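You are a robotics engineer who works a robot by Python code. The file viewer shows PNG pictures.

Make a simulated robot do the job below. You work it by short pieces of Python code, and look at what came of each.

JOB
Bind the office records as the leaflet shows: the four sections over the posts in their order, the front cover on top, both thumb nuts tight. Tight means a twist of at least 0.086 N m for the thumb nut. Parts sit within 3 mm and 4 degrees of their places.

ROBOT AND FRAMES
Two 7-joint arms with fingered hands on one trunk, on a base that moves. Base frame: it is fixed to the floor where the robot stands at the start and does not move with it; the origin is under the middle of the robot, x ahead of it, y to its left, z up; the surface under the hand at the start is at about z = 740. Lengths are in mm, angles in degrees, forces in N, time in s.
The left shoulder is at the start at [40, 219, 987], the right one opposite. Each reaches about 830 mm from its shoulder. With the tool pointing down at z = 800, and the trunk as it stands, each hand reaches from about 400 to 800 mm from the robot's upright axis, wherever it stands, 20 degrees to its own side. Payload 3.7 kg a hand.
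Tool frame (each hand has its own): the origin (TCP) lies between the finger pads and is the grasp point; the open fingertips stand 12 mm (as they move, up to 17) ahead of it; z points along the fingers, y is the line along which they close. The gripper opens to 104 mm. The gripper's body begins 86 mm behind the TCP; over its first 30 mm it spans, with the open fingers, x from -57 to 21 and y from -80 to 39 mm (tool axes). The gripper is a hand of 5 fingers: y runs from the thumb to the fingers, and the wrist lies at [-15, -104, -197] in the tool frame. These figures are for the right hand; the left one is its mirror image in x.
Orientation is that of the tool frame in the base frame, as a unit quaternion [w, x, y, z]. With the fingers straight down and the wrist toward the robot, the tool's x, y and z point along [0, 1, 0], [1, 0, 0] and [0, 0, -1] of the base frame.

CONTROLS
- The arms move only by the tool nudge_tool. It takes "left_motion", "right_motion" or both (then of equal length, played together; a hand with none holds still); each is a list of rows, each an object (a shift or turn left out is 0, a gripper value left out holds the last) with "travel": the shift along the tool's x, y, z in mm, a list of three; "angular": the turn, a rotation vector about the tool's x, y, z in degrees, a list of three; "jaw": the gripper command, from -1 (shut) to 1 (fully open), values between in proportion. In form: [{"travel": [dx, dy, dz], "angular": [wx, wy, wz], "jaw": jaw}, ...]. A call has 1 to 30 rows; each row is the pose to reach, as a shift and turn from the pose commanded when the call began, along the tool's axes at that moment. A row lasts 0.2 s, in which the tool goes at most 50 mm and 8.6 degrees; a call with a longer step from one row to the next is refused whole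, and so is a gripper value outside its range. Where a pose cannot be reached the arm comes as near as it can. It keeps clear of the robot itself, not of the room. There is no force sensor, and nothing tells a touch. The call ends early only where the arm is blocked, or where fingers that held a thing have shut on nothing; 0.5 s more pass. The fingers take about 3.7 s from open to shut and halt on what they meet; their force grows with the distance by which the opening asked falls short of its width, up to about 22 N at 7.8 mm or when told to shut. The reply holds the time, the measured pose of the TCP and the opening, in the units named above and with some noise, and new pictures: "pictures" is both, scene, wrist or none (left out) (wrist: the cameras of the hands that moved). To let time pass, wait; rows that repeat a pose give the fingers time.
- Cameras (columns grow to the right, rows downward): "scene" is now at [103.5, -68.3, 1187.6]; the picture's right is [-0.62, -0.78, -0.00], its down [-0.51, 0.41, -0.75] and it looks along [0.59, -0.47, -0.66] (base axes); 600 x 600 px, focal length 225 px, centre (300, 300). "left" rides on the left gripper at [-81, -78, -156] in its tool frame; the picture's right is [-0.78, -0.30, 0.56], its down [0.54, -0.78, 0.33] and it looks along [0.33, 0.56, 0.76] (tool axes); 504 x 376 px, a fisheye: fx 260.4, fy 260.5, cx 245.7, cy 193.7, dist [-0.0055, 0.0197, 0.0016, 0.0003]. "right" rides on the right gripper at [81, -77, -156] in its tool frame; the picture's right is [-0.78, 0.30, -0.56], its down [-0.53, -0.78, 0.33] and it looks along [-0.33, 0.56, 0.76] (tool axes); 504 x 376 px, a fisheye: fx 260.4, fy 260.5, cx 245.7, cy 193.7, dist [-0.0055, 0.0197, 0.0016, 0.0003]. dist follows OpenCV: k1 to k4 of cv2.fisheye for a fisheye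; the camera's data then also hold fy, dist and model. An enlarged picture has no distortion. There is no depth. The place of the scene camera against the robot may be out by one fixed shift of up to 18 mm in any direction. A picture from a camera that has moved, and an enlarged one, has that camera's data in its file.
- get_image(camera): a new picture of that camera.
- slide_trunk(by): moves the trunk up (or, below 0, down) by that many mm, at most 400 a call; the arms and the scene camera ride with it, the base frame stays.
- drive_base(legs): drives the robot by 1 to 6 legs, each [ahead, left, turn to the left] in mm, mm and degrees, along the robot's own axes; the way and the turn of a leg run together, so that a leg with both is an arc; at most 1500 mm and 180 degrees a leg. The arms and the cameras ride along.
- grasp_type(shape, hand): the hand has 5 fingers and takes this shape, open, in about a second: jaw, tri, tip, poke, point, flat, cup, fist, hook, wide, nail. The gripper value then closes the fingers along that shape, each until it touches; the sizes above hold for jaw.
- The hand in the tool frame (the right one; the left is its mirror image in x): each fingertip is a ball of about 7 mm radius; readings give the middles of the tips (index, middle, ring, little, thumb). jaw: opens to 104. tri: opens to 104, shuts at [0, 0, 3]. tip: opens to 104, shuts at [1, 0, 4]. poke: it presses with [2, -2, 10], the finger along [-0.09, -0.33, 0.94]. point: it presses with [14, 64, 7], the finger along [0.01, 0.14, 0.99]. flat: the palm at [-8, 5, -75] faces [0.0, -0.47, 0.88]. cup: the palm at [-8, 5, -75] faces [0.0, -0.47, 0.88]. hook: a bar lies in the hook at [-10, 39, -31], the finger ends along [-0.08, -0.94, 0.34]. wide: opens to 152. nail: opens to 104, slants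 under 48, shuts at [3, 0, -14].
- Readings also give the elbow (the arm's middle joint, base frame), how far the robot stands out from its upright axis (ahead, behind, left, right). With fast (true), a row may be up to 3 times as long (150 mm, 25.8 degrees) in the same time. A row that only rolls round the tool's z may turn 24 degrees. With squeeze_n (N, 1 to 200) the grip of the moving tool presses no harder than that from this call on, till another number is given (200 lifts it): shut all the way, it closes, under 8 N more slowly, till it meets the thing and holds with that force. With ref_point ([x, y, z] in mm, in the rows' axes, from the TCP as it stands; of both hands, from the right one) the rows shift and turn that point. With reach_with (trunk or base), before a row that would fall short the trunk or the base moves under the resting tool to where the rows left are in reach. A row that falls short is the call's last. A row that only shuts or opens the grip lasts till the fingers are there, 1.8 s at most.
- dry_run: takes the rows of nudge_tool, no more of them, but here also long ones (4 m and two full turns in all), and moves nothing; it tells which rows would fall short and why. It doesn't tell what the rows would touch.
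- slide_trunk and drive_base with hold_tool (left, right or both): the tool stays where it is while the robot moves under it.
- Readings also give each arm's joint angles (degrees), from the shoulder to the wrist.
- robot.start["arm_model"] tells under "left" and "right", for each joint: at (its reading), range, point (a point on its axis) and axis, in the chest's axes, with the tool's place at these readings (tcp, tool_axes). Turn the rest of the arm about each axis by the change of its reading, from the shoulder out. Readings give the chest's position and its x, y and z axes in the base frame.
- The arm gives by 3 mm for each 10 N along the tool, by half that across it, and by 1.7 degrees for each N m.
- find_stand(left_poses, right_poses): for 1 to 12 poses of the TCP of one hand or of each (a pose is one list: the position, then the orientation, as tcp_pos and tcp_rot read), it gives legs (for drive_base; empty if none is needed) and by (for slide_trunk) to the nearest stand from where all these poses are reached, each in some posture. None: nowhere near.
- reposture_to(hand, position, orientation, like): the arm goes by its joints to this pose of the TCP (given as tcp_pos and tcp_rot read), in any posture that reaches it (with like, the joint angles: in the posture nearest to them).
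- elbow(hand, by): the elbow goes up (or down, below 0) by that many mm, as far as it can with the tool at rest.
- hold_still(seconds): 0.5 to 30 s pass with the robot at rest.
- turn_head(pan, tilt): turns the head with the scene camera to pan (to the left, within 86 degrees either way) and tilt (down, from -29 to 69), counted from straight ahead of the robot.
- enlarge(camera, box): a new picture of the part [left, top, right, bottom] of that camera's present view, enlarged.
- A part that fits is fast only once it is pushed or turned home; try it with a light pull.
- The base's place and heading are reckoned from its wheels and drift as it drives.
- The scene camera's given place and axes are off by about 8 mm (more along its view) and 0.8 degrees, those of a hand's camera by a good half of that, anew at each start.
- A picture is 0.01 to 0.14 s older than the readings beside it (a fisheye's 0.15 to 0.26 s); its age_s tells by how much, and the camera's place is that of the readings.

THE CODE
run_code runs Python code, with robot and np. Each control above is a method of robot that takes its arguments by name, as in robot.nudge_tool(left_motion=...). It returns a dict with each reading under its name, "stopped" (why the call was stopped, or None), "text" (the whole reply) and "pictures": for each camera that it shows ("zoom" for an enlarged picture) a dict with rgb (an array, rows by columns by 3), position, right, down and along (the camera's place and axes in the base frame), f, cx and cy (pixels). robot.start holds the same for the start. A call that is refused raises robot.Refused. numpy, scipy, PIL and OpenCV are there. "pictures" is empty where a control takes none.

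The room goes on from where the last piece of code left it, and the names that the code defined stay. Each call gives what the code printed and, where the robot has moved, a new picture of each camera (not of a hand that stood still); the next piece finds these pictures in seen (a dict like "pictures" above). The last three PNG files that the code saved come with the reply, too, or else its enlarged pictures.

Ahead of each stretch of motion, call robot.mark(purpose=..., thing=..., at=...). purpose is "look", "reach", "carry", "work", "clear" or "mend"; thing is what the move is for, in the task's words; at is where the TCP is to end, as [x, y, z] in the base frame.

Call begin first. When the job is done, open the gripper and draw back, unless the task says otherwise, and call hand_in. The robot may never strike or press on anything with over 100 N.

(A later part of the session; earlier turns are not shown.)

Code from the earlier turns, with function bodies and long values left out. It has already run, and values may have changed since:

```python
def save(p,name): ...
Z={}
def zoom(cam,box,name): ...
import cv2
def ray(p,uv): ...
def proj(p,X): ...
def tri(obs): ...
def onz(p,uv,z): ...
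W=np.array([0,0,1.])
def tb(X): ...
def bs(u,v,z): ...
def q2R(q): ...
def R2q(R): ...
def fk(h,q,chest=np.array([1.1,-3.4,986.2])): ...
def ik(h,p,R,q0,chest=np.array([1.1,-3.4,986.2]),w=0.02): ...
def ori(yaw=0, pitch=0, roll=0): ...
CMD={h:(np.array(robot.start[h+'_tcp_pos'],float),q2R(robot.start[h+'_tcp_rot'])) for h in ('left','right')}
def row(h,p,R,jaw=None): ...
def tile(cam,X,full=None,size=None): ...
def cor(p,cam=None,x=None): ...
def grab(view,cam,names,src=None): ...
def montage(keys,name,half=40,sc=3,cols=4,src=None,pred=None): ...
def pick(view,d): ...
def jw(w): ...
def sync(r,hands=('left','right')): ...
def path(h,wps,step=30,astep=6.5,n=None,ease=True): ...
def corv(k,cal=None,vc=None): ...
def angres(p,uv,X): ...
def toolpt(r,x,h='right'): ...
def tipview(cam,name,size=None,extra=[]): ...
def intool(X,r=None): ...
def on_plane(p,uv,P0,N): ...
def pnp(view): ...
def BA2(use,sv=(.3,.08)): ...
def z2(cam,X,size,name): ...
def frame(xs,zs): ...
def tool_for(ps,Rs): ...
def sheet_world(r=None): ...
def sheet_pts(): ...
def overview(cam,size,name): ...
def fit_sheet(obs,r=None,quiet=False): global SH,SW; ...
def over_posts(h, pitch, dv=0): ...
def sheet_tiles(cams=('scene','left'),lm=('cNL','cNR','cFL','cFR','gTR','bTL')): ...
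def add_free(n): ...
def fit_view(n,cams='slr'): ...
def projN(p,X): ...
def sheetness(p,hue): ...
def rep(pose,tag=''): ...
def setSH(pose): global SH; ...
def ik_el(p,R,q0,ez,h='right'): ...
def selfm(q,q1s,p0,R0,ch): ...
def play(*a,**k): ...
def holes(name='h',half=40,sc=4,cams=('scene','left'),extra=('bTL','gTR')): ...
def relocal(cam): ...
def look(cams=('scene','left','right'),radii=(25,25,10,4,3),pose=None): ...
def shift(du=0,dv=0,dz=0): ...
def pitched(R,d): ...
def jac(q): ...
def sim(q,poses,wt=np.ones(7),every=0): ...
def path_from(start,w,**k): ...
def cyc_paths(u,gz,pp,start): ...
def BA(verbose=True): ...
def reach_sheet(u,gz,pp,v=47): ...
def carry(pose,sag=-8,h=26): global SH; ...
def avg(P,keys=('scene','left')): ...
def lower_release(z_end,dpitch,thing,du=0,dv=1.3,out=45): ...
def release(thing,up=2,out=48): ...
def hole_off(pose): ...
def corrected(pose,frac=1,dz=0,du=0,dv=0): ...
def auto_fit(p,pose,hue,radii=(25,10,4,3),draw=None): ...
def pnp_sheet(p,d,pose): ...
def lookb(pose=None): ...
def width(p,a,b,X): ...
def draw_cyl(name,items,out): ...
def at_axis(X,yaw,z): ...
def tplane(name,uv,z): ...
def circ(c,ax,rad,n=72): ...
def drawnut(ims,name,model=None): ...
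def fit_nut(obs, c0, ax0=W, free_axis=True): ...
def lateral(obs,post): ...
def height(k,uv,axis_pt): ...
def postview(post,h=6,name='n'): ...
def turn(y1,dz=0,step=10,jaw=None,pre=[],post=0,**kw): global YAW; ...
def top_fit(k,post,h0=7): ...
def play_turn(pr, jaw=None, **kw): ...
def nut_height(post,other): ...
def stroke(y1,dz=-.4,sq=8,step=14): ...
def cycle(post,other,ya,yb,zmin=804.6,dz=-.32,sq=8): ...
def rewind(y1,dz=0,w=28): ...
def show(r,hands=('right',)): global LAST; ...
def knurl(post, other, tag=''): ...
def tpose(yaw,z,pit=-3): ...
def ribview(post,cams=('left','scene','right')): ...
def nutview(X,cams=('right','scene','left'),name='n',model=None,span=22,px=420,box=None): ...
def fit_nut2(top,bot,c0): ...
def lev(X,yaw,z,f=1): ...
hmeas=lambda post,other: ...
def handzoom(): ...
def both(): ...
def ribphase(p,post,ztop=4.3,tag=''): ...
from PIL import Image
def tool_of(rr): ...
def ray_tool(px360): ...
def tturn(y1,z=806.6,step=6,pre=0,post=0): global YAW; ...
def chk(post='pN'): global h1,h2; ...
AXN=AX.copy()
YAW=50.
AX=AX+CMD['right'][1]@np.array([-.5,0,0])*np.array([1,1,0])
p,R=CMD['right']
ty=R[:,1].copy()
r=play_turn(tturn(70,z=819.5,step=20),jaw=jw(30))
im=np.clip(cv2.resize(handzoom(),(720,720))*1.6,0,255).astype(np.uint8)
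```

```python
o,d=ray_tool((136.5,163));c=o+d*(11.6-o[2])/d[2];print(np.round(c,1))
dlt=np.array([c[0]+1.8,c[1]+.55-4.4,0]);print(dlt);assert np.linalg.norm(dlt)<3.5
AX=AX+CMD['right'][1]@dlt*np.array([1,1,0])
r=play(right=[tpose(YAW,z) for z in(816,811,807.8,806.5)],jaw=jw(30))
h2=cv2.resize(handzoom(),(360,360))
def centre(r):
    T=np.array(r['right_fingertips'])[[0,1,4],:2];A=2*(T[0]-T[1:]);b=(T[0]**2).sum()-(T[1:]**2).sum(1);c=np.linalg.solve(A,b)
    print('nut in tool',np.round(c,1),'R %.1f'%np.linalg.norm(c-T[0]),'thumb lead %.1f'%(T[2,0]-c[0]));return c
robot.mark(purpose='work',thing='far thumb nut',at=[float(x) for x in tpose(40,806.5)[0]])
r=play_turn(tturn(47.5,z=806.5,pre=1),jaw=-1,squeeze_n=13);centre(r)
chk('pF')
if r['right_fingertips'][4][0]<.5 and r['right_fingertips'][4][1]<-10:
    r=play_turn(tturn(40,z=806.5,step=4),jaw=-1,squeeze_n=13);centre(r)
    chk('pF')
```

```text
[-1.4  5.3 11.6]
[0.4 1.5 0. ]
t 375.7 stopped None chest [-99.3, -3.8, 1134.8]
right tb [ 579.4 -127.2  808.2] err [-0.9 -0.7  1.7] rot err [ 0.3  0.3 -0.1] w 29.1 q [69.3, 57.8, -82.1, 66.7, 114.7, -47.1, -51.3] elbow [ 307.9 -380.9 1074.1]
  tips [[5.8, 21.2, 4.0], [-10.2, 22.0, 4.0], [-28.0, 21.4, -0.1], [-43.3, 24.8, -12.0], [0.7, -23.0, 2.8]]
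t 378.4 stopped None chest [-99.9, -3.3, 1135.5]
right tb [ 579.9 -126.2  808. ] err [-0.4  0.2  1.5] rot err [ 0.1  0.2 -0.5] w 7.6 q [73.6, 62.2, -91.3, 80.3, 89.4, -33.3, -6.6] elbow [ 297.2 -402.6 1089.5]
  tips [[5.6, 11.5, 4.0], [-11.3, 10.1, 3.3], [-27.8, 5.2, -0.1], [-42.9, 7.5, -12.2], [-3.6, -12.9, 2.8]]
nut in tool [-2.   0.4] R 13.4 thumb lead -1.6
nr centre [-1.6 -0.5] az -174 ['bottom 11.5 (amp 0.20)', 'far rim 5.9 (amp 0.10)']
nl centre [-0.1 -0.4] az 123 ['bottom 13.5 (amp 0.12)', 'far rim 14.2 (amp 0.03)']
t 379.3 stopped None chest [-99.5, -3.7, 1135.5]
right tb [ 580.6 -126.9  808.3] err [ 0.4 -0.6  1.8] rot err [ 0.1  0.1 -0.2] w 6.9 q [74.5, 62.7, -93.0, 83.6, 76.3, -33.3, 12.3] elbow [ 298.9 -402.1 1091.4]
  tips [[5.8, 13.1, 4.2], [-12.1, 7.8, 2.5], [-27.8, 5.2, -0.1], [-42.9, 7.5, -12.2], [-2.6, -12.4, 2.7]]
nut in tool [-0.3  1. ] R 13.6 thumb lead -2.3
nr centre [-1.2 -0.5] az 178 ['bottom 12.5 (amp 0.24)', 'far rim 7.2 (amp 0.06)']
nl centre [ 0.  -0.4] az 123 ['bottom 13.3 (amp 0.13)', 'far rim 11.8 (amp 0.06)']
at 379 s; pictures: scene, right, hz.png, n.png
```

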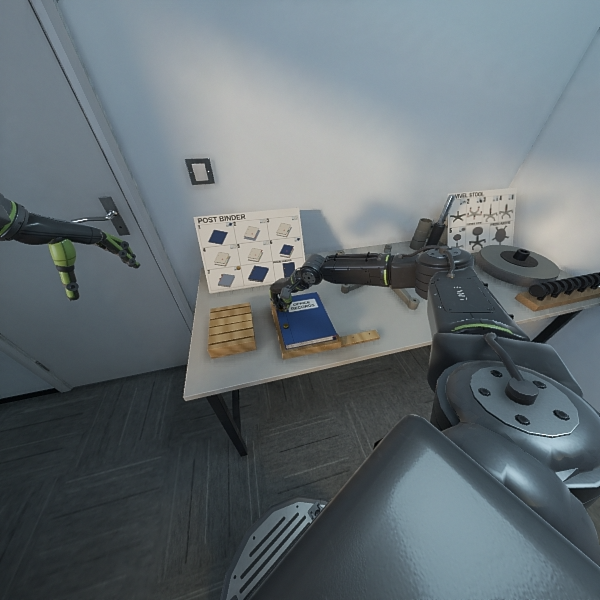

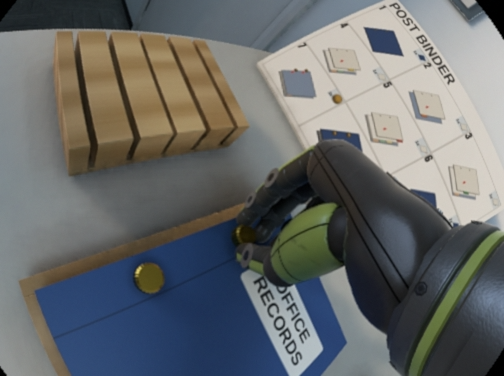

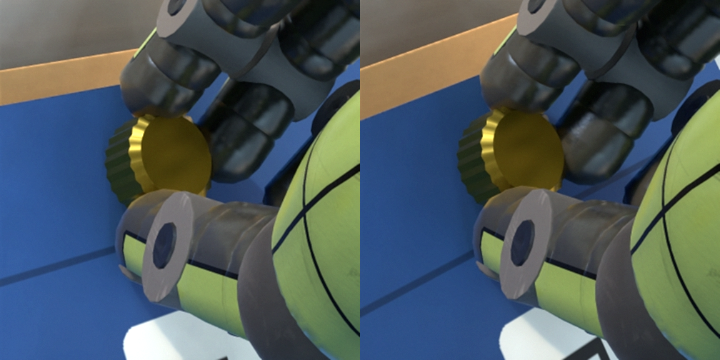

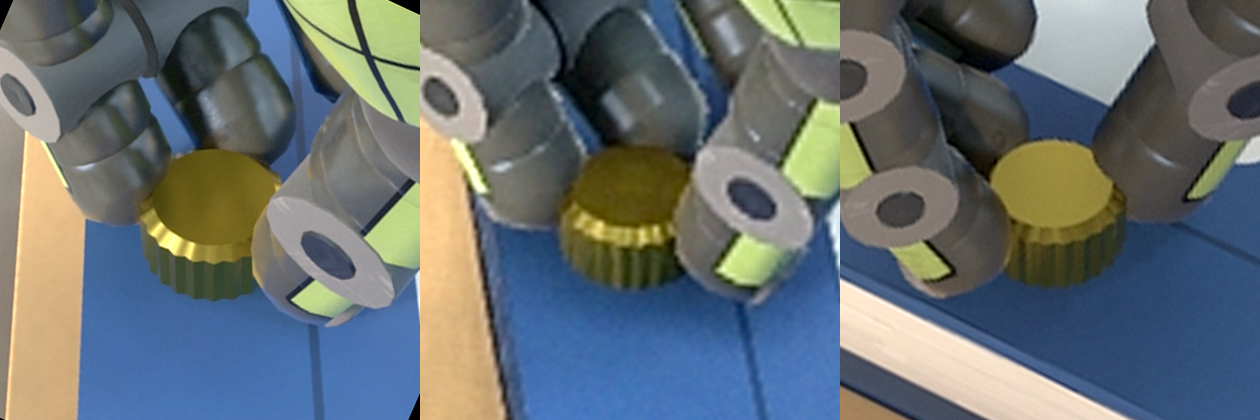

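```python
robot.mark(purpose='work',thing='far thumb nut',at=[float(x) for x in tpose(22,806.5)[0]])
for y in(31,22):
    r=play_turn(tturn(y,z=806.5,step=3.1),jaw=-1,squeeze_n=18);centre(r)
    chk('pF')
    if r['right_fingertips'][4][0]>.5:break
```

```text
t 380.2 stopped None chest [-99.8, -3.8, 1135.5]
right tb [ 580.4 -127.5  808.2] err [ 0.2 -1.2  1.7] rot err [ 0.3 -0.  -0.6] w 5.3 q [73.9, 62.6, -92.3, 87.0, 62.4, -36.7, 31.9] elbow [ 296.5 -405.2 1091.9]
  tips [[5.8, 13.1, 4.2], [-11.1, 6.9, 3.7], [-27.8, 5.2, -0.1], [-42.9, 7.5, -12.2], [-2.9, -11.7, 2.4]]
nut in tool [0.7 1. ] R 13.2 thumb lead -3.6
nr centre [-0.9 -1.1] az 170 ['bottom 12.1 (amp 0.24)', 'far rim 14.3 (amp 0.17)']
nl centre [ 0.  -0.3] az 123 ['bottom 11.9 (amp 0.15)', 'far rim 7.8 (amp 0.08)']
t 381.1 stopped None chest [-97.5, -2.5, 1134.9]
right tb [ 581.4 -133.1  806.9] err [ 1.2 -6.9  0.4] rot err [-0.  -0.1 -0.1] w 5.5 q [72.4, 62.2, -90.5, 89.8, 51.2, -42.8, 48.5] elbow [ 297.1 -400.8 1083.7]
  tips [[4.2, 14.7, 5.2], [-10.4, 3.5, 1.0], [-27.8, 5.2, -0.1], [-42.9, 7.5, -12.2], [-0.9, -9.6, 2.1]]
nut in tool [2.  2.5] R 12.4 thumb lead -2.9
nr centre [-1.1  0.4] az 163 ['bottom 10.5 (amp 0.24)', 'far rim 8.1 (amp 0.12)']
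nl centre [0.4 0.1] az 123 ['bottom 12.1 (amp 0.13)', 'far rim 10.5 (amp 0.08)']
at 381 s; pictures: scene, right, hz.png, n.png
```

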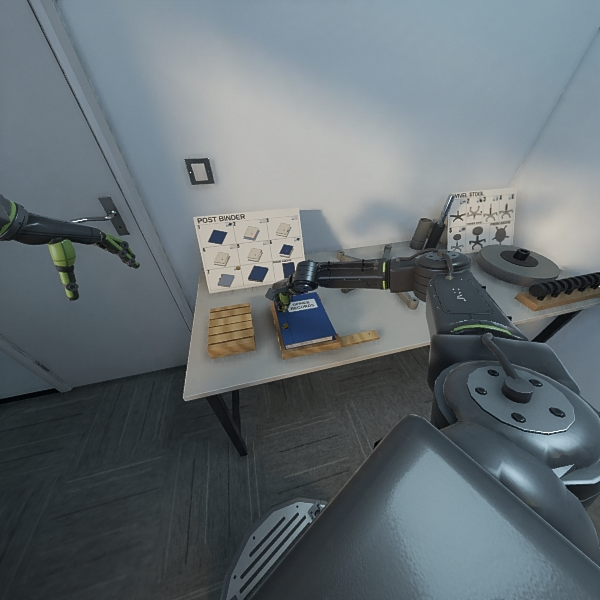

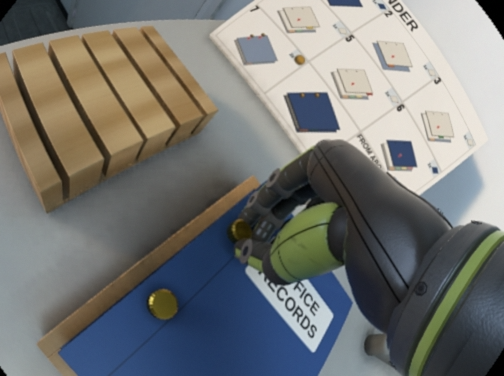

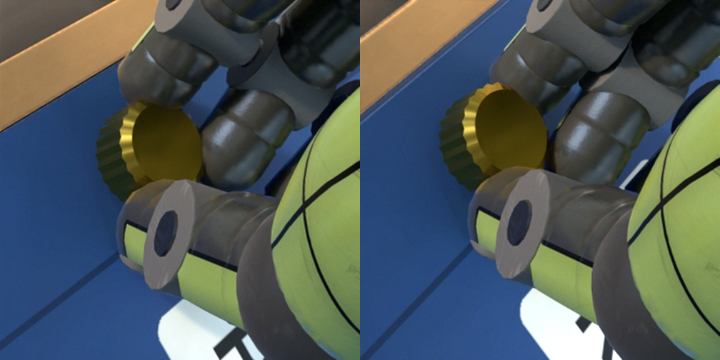

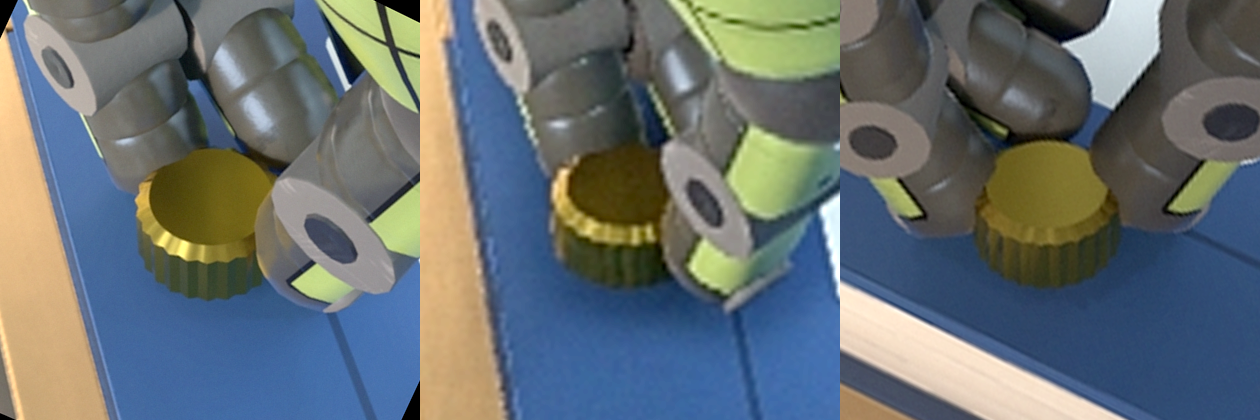

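```python
AXF=AX.copy()
p0,R0=CMD['right']
robot.mark(purpose='clear',thing='far thumb nut',at=[float(x) for x in p0+20*W])
r=play(right=[(p0,R0),(p0+3*W,R0),(p0+10*W,R0)],jaw=jw(30))
assert r['right_grip_width']>22
w1=tpose(25,828)
NT=np.array([-1.3,.3,0]);AX=AXN.copy();YAW=45.
w2=tpose(42,828);w3=tpose(YAW,819.5)
robot.mark(purpose='reach',thing='near thumb nut',at=[float(x) for x in tpose(YAW,806.5)[0]])
pr=path('right',[w1,w2,w3],step=15,astep=7.5)
print(len(pr),[np.round(tb(p),0).tolist() for p,R in pr])
r=play(right=pr,jaw=jw(30))
postview('pF',name='mpF');ribphase(Z['mpFl'],'pF',tag='far, left')
chk('pN')
im=np.clip(cv2.resize(handzoom(),(720,720))*1.6,0,255).astype(np.uint8)
Image.fromarray(im).save('hz.png')
```

```text
t 383.0 stopped None chest [-98.4, -2.3, 1135.2]
right tb [ 579.8 -127.9  815.2] err [-0.4 -1.6 -1.3] rot err [ 0.1 -0.1 -0.3] w 28.4 q [73.1, 62.4, -90.0, 90.6, 52.0, -43.9, 48.2] elbow [ 298.  -402.7 1088.1]
  tips [[5.3, 21.4, 3.5], [-10.9, 21.9, 3.5], [-28.0, 22.8, -0.4], [-42.8, 24.3, -11.1], [1.2, -24.6, 3.3]]
8 [[580.0, -126.0, 824.0], [578.0, -126.0, 828.0], [565.0, -126.0, 828.0], [543.0, -126.0, 828.0], [521.0, -125.0, 828.0], [506.0, -125.0, 828.0], [502.0, -125.0, 827.0], [502.0, -125.0, 819.0]]
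t 385.1 stopped None chest [-97.2, -2.8, 1136.6]
right tb [ 501.8 -126.1  818.1] err [-0.2 -1.3 -1.4] rot err [ 0.3  0.1 -0. ] w 27.4 q [73.3, 72.0, -93.2, 103.4, 65.2, -34.6, 22.8] elbow [ 269.  -443.2 1102.2]
  tips [[5.3, 21.4, 3.5], [-10.9, 21.9, 3.5], [-28.0, 22.8, -0.4], [-42.8, 24.3, -11.1], [-0.1, -23.4, 2.9]]
far, left centre [0.1 0.1] az 123 ['bottom 12.5 (amp 0.14)', 'far rim 12.5 (amp 0.06)']
nr centre [-2.2 -0.8] az -177 ['bottom 6.4 (amp 0.18)', 'far rim 5.7 (amp 0.12)']
nl centre [-0.  -0.1] az 113 ['bottom 6.5 (amp 0.12)', 'far rim 5.7 (amp 0.07)']
at 385 s; pictures: scene, right, mpF.png, n.png, hz.png
```

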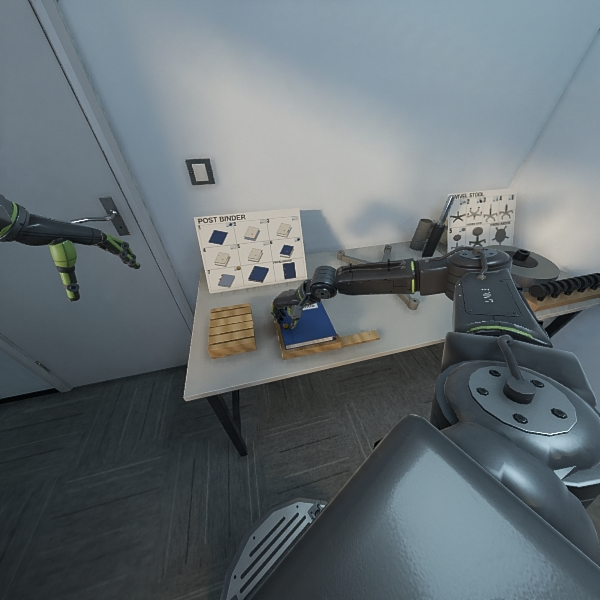

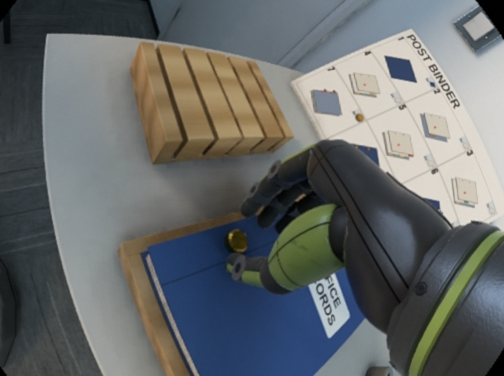

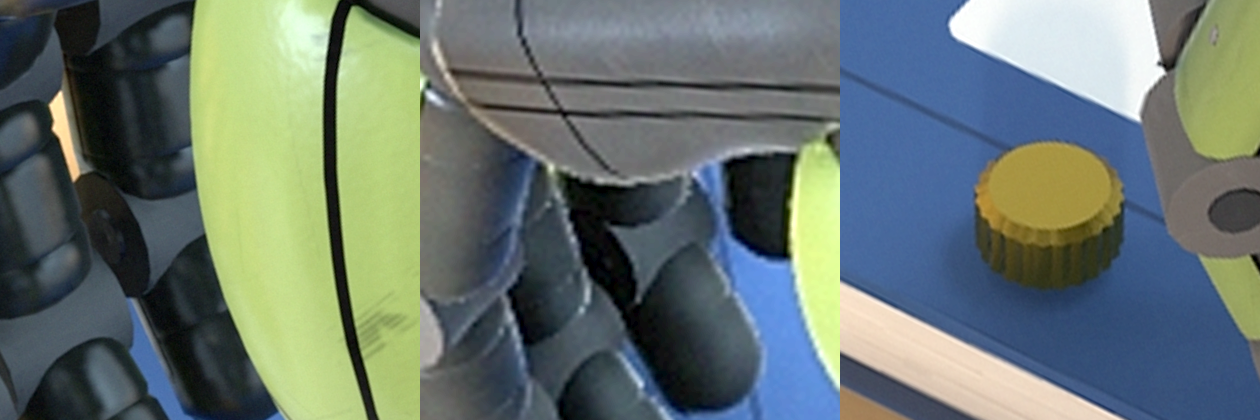

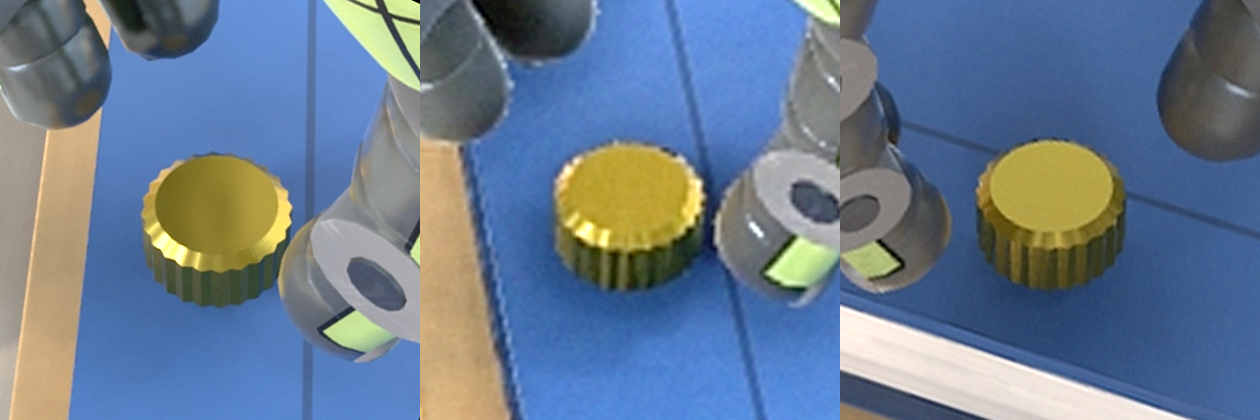

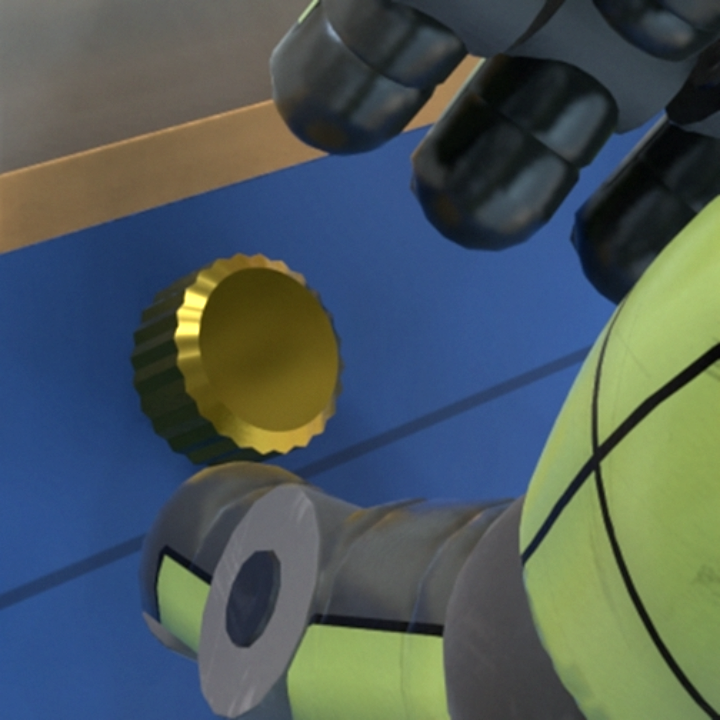

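```python
o,d=ray_tool((134.5,174.5));c=o+d*(11.6-o[2])/d[2];print(np.round(c,1))
dlt=np.array([c[0]+3.0,c[1]+.55-4.6,0]);print(dlt);assert np.linalg.norm(dlt)<3.5
AX=AX+CMD['right'][1]@dlt*np.array([1,1,0])
r=play(right=[tpose(YAW,z) for z in(816,811,807.8,806.4)],jaw=jw(30))
h2=cv2.resize(handzoom(),(360,360))
robot.mark(purpose='work',thing='near thumb nut',at=[float(x) for x in tpose(15,806.4)[0]])
r=play_turn(tturn(22.5,z=806.4,pre=1),jaw=-1,squeeze_n=15);centre(r)
chk('pN')
```

```text
[-1.8  3.1 11.6]
[ 1.2 -0.9  0. ]
t 386.3 stopped None chest [-99.2, -2.5, 1137.0]
right tb [ 500.2 -124.   808.5] err [-0.4  0.6  2.1] rot err [ 0.2  0.2 -0. ] w 27.7 q [72.1, 71.3, -93.4, 102.7, 63.8, -33.5, 23.8] elbow [ 269.4 -446.5 1097.3]
  tips [[5.3, 21.4, 3.5], [-10.9, 21.9, 3.5], [-28.0, 22.8, -0.4], [-42.8, 24.3, -11.1], [-0.1, -23.4, 2.9]]
t 388.7 stopped None chest [-99.2, -2.1, 1136.9]
right tb [ 499.9 -124.7  808.8] err [-1.  -0.5  2.4] rot err [-0.1  0.6 -0.8] w 7.0 q [66.7, 69.3, -88.0, 108.9, 39.4, -48.6, 61.9] elbow [ 269.9 -433.2 1086.8]
  tips [[5.7, 9.8, 4.0], [-12.3, 9.0, 4.6], [-28.5, 3.7, -0.1], [-43.9, 6.0, -11.7], [-3.6, -14.8, 2.2]]
nut in tool [-2.8 -1. ] R 13.8 thumb lead -0.8
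nr centre [-0.9  0.5] az 161 ['bottom 1.1 (amp 0.19)', 'far rim 4.0 (amp 0.14)']
nl centre [-0.1  0.1] az 113 ['bottom 1.7 (amp 0.09)', 'far rim 4.4 (amp 0.01)']
at 389 s; pictures: scene, right, hz.png, n.png
```

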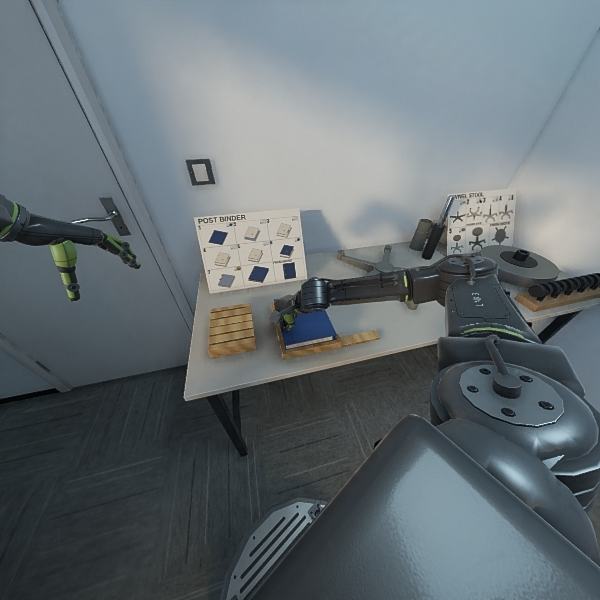

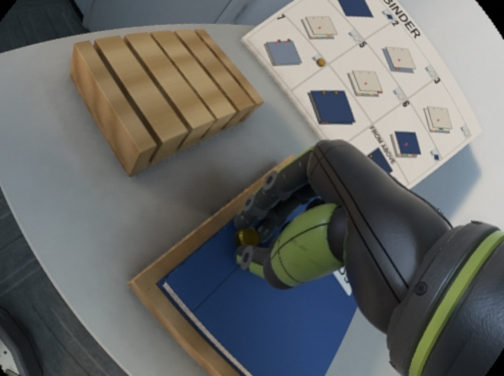

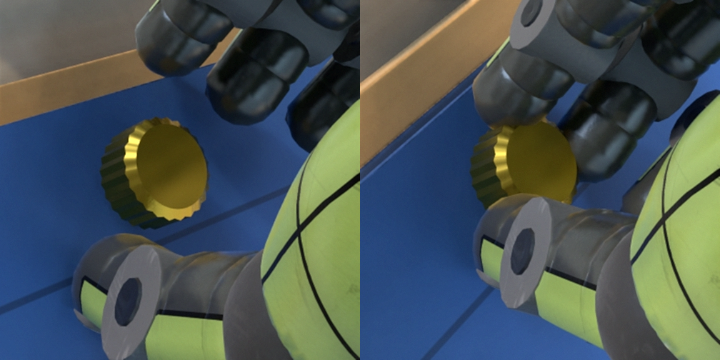

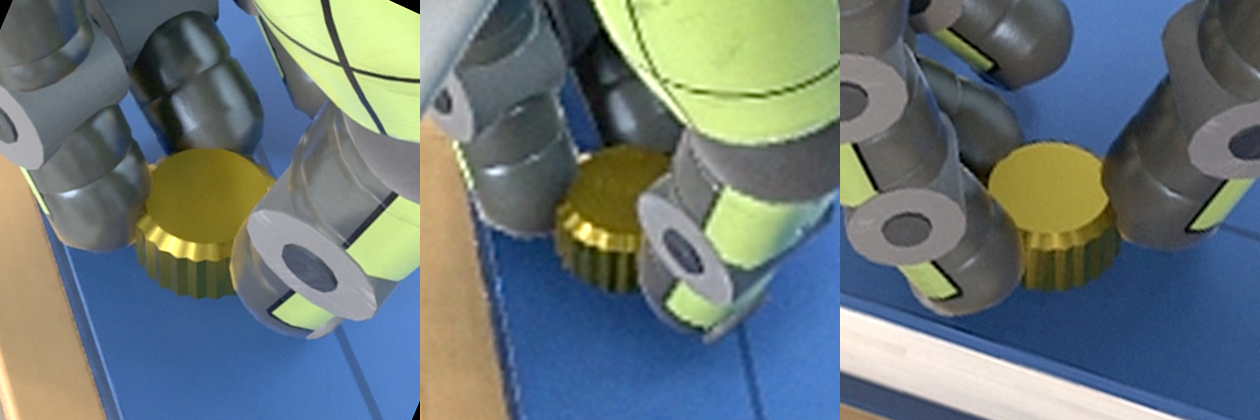

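```python
robot.mark(purpose='work',thing='near thumb nut',at=[float(x) for x in tpose(4.5,806.4)[0]])
for y in(13.5,4.5):
    r=play_turn(tturn(y,z=806.4,step=3.1),jaw=-1,squeeze_n=17);c=centre(r)
    chk('pN')
    if r['right_fingertips'][4][0]-c[0]>1.5:break
```

```text
t 389.6 stopped None chest [-99.7, -0.8, 1135.9]
right tb [ 500.  -124.3  809.1] err [-1.2 -0.1  2.7] rot err [-0.1  0.3 -0.7] w 5.8 q [67.2, 67.2, -88.5, 110.5, 34.8, -56.9, 73.4] elbow [ 280.5 -426.9 1084.3]
  tips [[6.9, 7.0, 4.2], [-12.0, 9.7, 4.2], [-28.5, 3.7, -0.1], [-43.9, 6.0, -11.7], [-0.7, -13.9, 3.1]]
nut in tool [-3.9 -0.9] R 13.4 thumb lead 3.2
nr centre [-1.1  1.6] az 152 ['bottom 14.8 (amp 0.12)', 'far rim 0.7 (amp 0.04)']
nl centre [-0.1  0.1] az 113 ['bottom 1.7 (amp 0.09)', 'far rim 7.5 (amp 0.06)']
at 390 s; pictures: scene, right, hz.png, n.png
```

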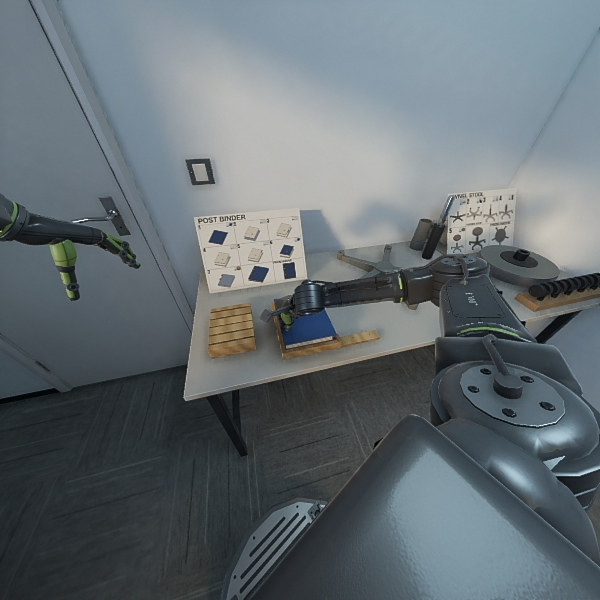

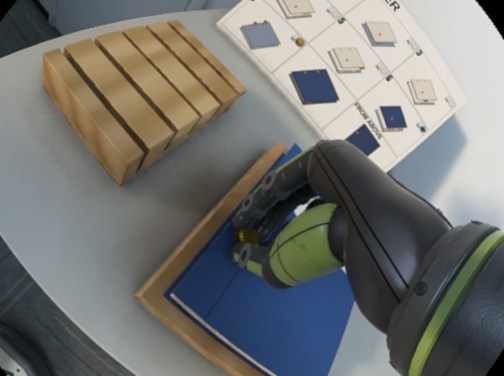

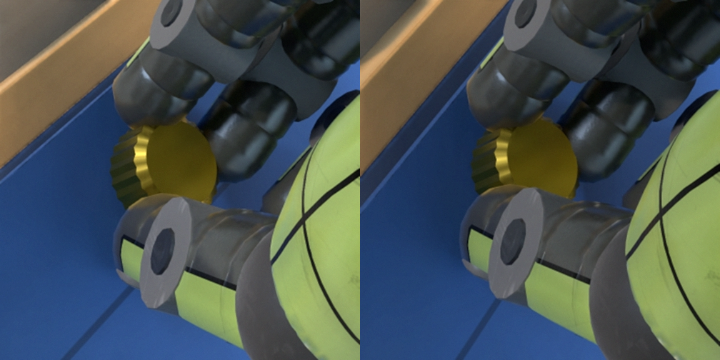

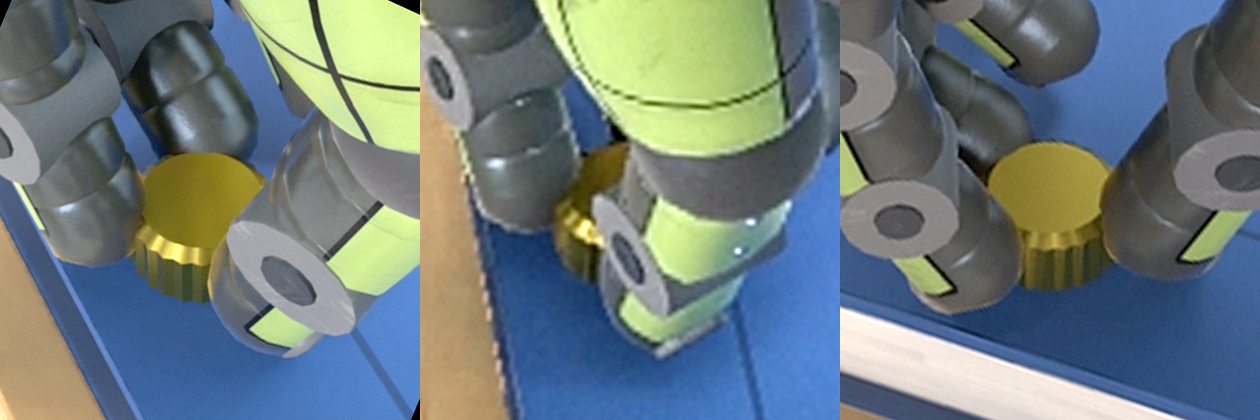

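```python
p0,R0=CMD['right']
pe=p0+bs(-70,-60,170)
robot.mark(purpose='clear',thing='near thumb nut',at=[float(x) for x in pe])
r=play(right=[(p0,R0),(p0+3*W,R0),(p0+12*W,R0)],jaw=jw(34))
assert r['right_grip_width']>22
pr=path('right',[(p0+60*W,R0),(pe,R0)],step=30)
r=play(right=pr,jaw=1)
for post in('pF','pN'):
    postview(post,name='m'+post);ribphase(Z['m'+post+'l'],post,tag=post)
```

```text
t 391.5 stopped None chest [-98.0, -1.5, 1136.1]
right tb [ 500.4 -124.   817. ] err [-0.7  0.1 -1.4] rot err [ 0.1  0.1 -0.3] w 35.0 q [68.1, 67.8, -87.9, 111.4, 36.2, -58.2, 72.7] elbow [ 280.  -429.5 1085.9]
  tips [[6.4, 24.4, 4.1], [-10.3, 24.6, 4.2], [-27.8, 23.6, -0.4], [-43.0, 27.2, -12.7], [0.1, -26.6, 3.1]]
t 393.5 stopped None chest [-99.8, -2.2, 1137.0]
right tb [ 431.9 -183.9  977.6] err [0.8 0.2 1.2] rot err [ 0.1  0.1 -0.3] w 102.5 q [84.5, 87.1, -77.1, 132.3, 60.7, -73.9, 60.2] elbow [ 206.5 -496.1 1137.4]
  tips [[5.9, 56.5, 3.1], [-10.8, 59.0, 2.7], [-28.1, 60.0, 0.7], [-42.7, 56.5, -18.9], [0.2, -58.8, 2.6]]
pF centre [0.1 0.1] az 123 ['bottom 13.0 (amp 0.13)', 'far rim 12.1 (amp 0.04)']
pN centre [-0.  -0.1] az 113 ['bottom 4.5 (amp 0.15)', 'far rim 4.9 (amp 0.06)']
at 393 s; pictures: scene, right, mpF.png, mpN.png
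```

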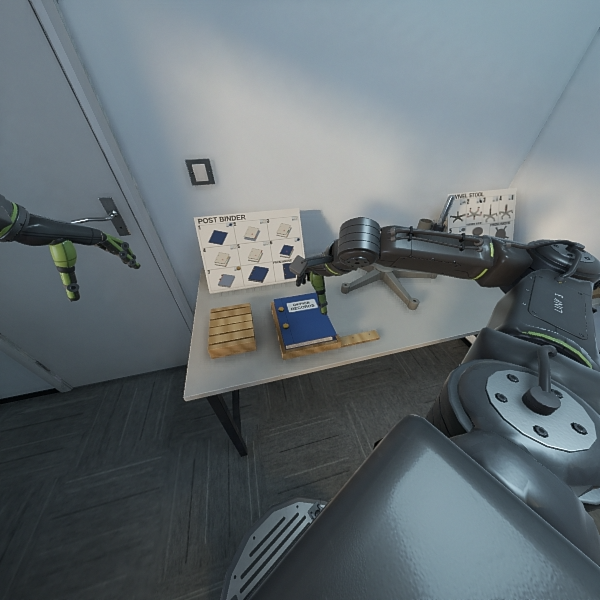

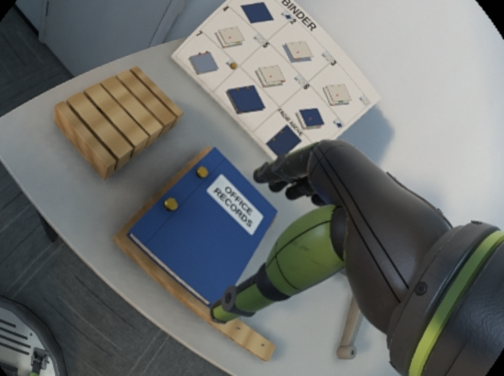

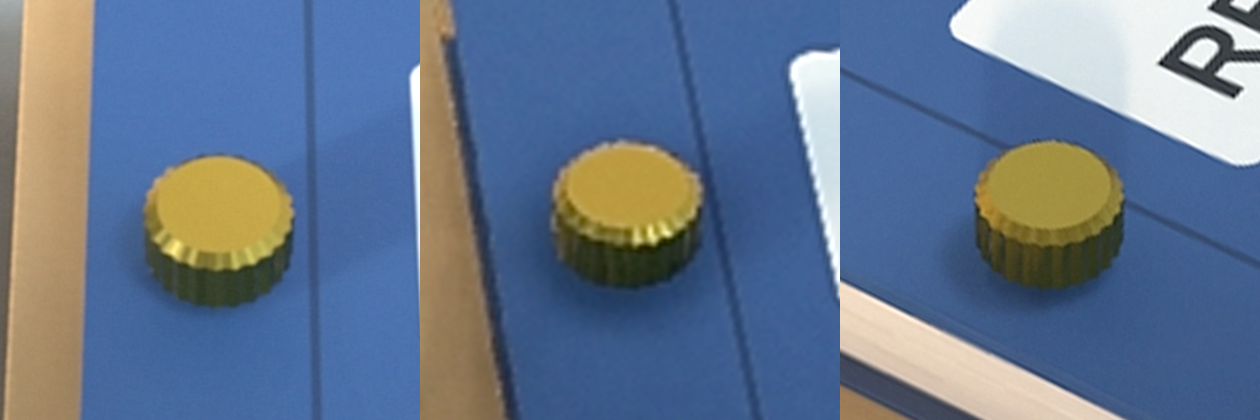

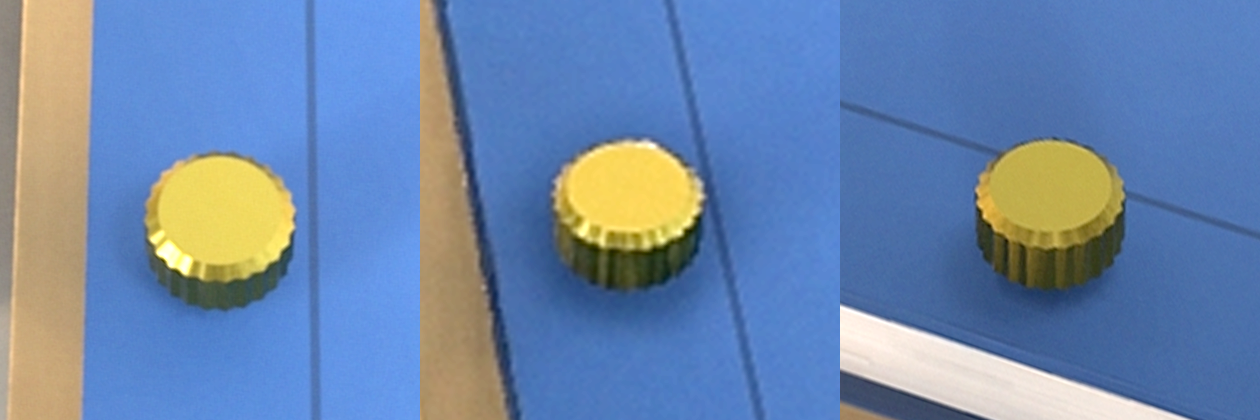

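```python
a=robot.enlarge(camera='scene',box=[255,270,355,370])['pictures']['zoom']['rgb']
b=robot.enlarge(camera='scene',box=[190,190,310,310])['pictures']['zoom']['rgb']
c=robot.enlarge(camera='right',box=[105,135,295,325])['pictures']['zoom']['rgb']
L=robot.get_image(camera='left')['pictures']['left']
Image.fromarray(np.hstack([cv2.resize(x,(640,640)) for x in(a,b)])).save('f1.png')
nutview(bs(540,-185,780),('left',),'fl',None,span=150,px=640,box=170)
Image.fromarray(np.hstack([cv2.resize(c,(640,640)),Z['fll']['rgb']])).save('f2.png')
```

```text
at 393 s; pictures: f1.png, fl.png, f2.png
```

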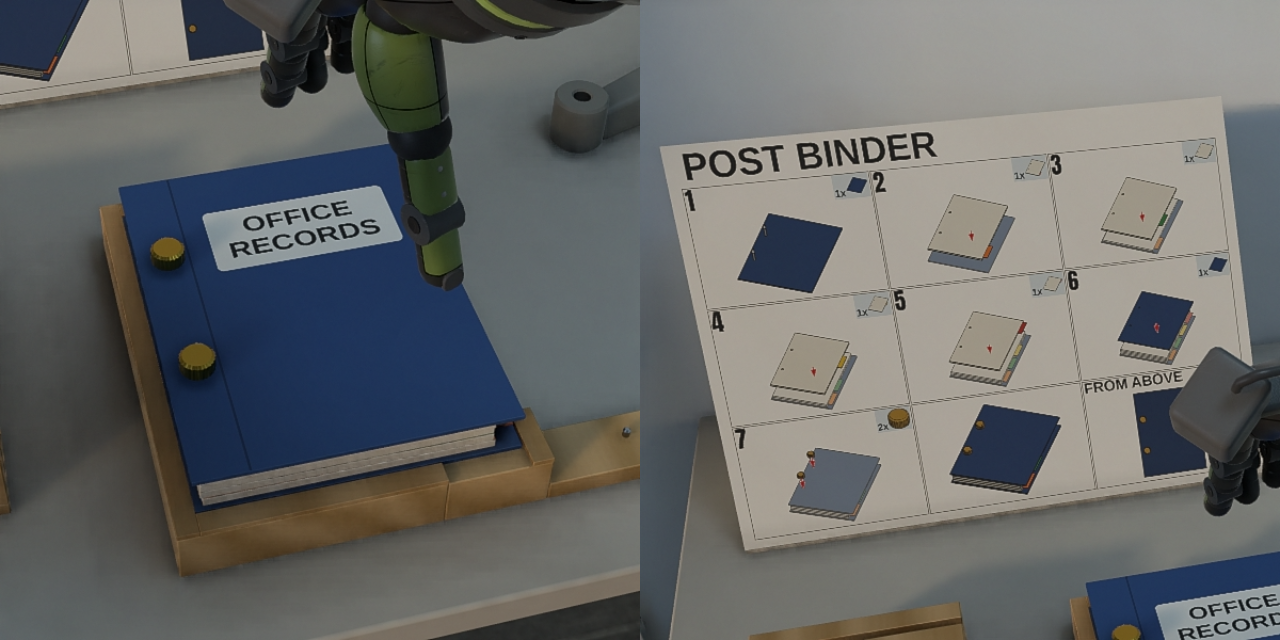

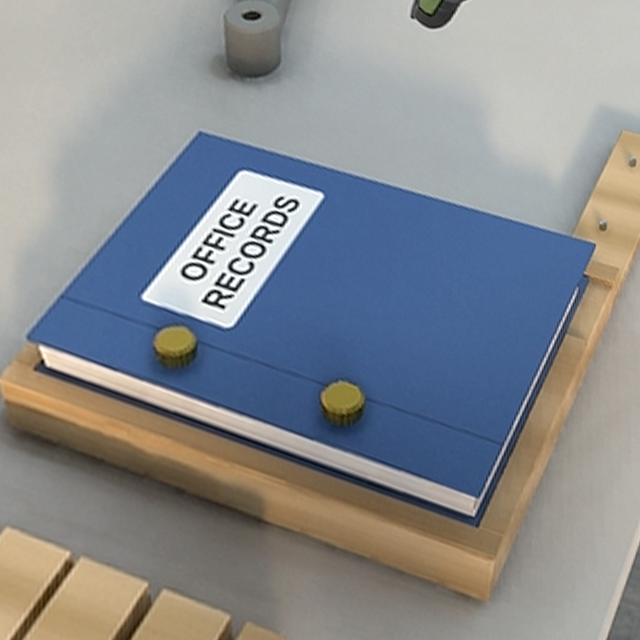

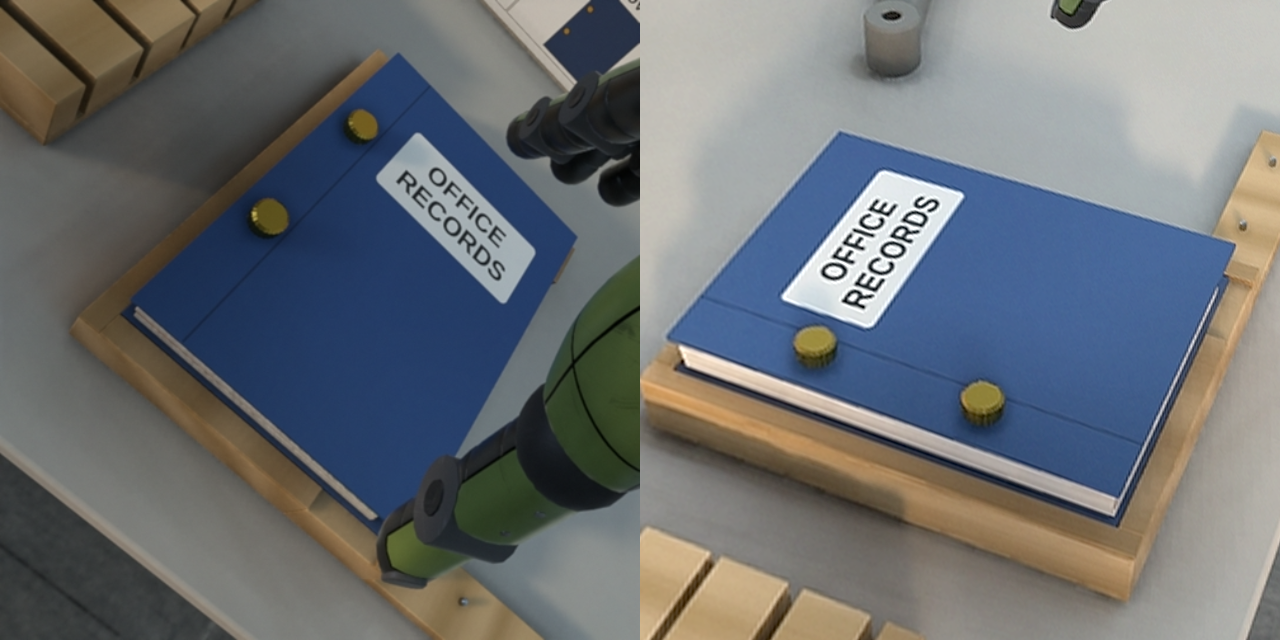

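Request:
hand_in()

```text
Handed in.
```

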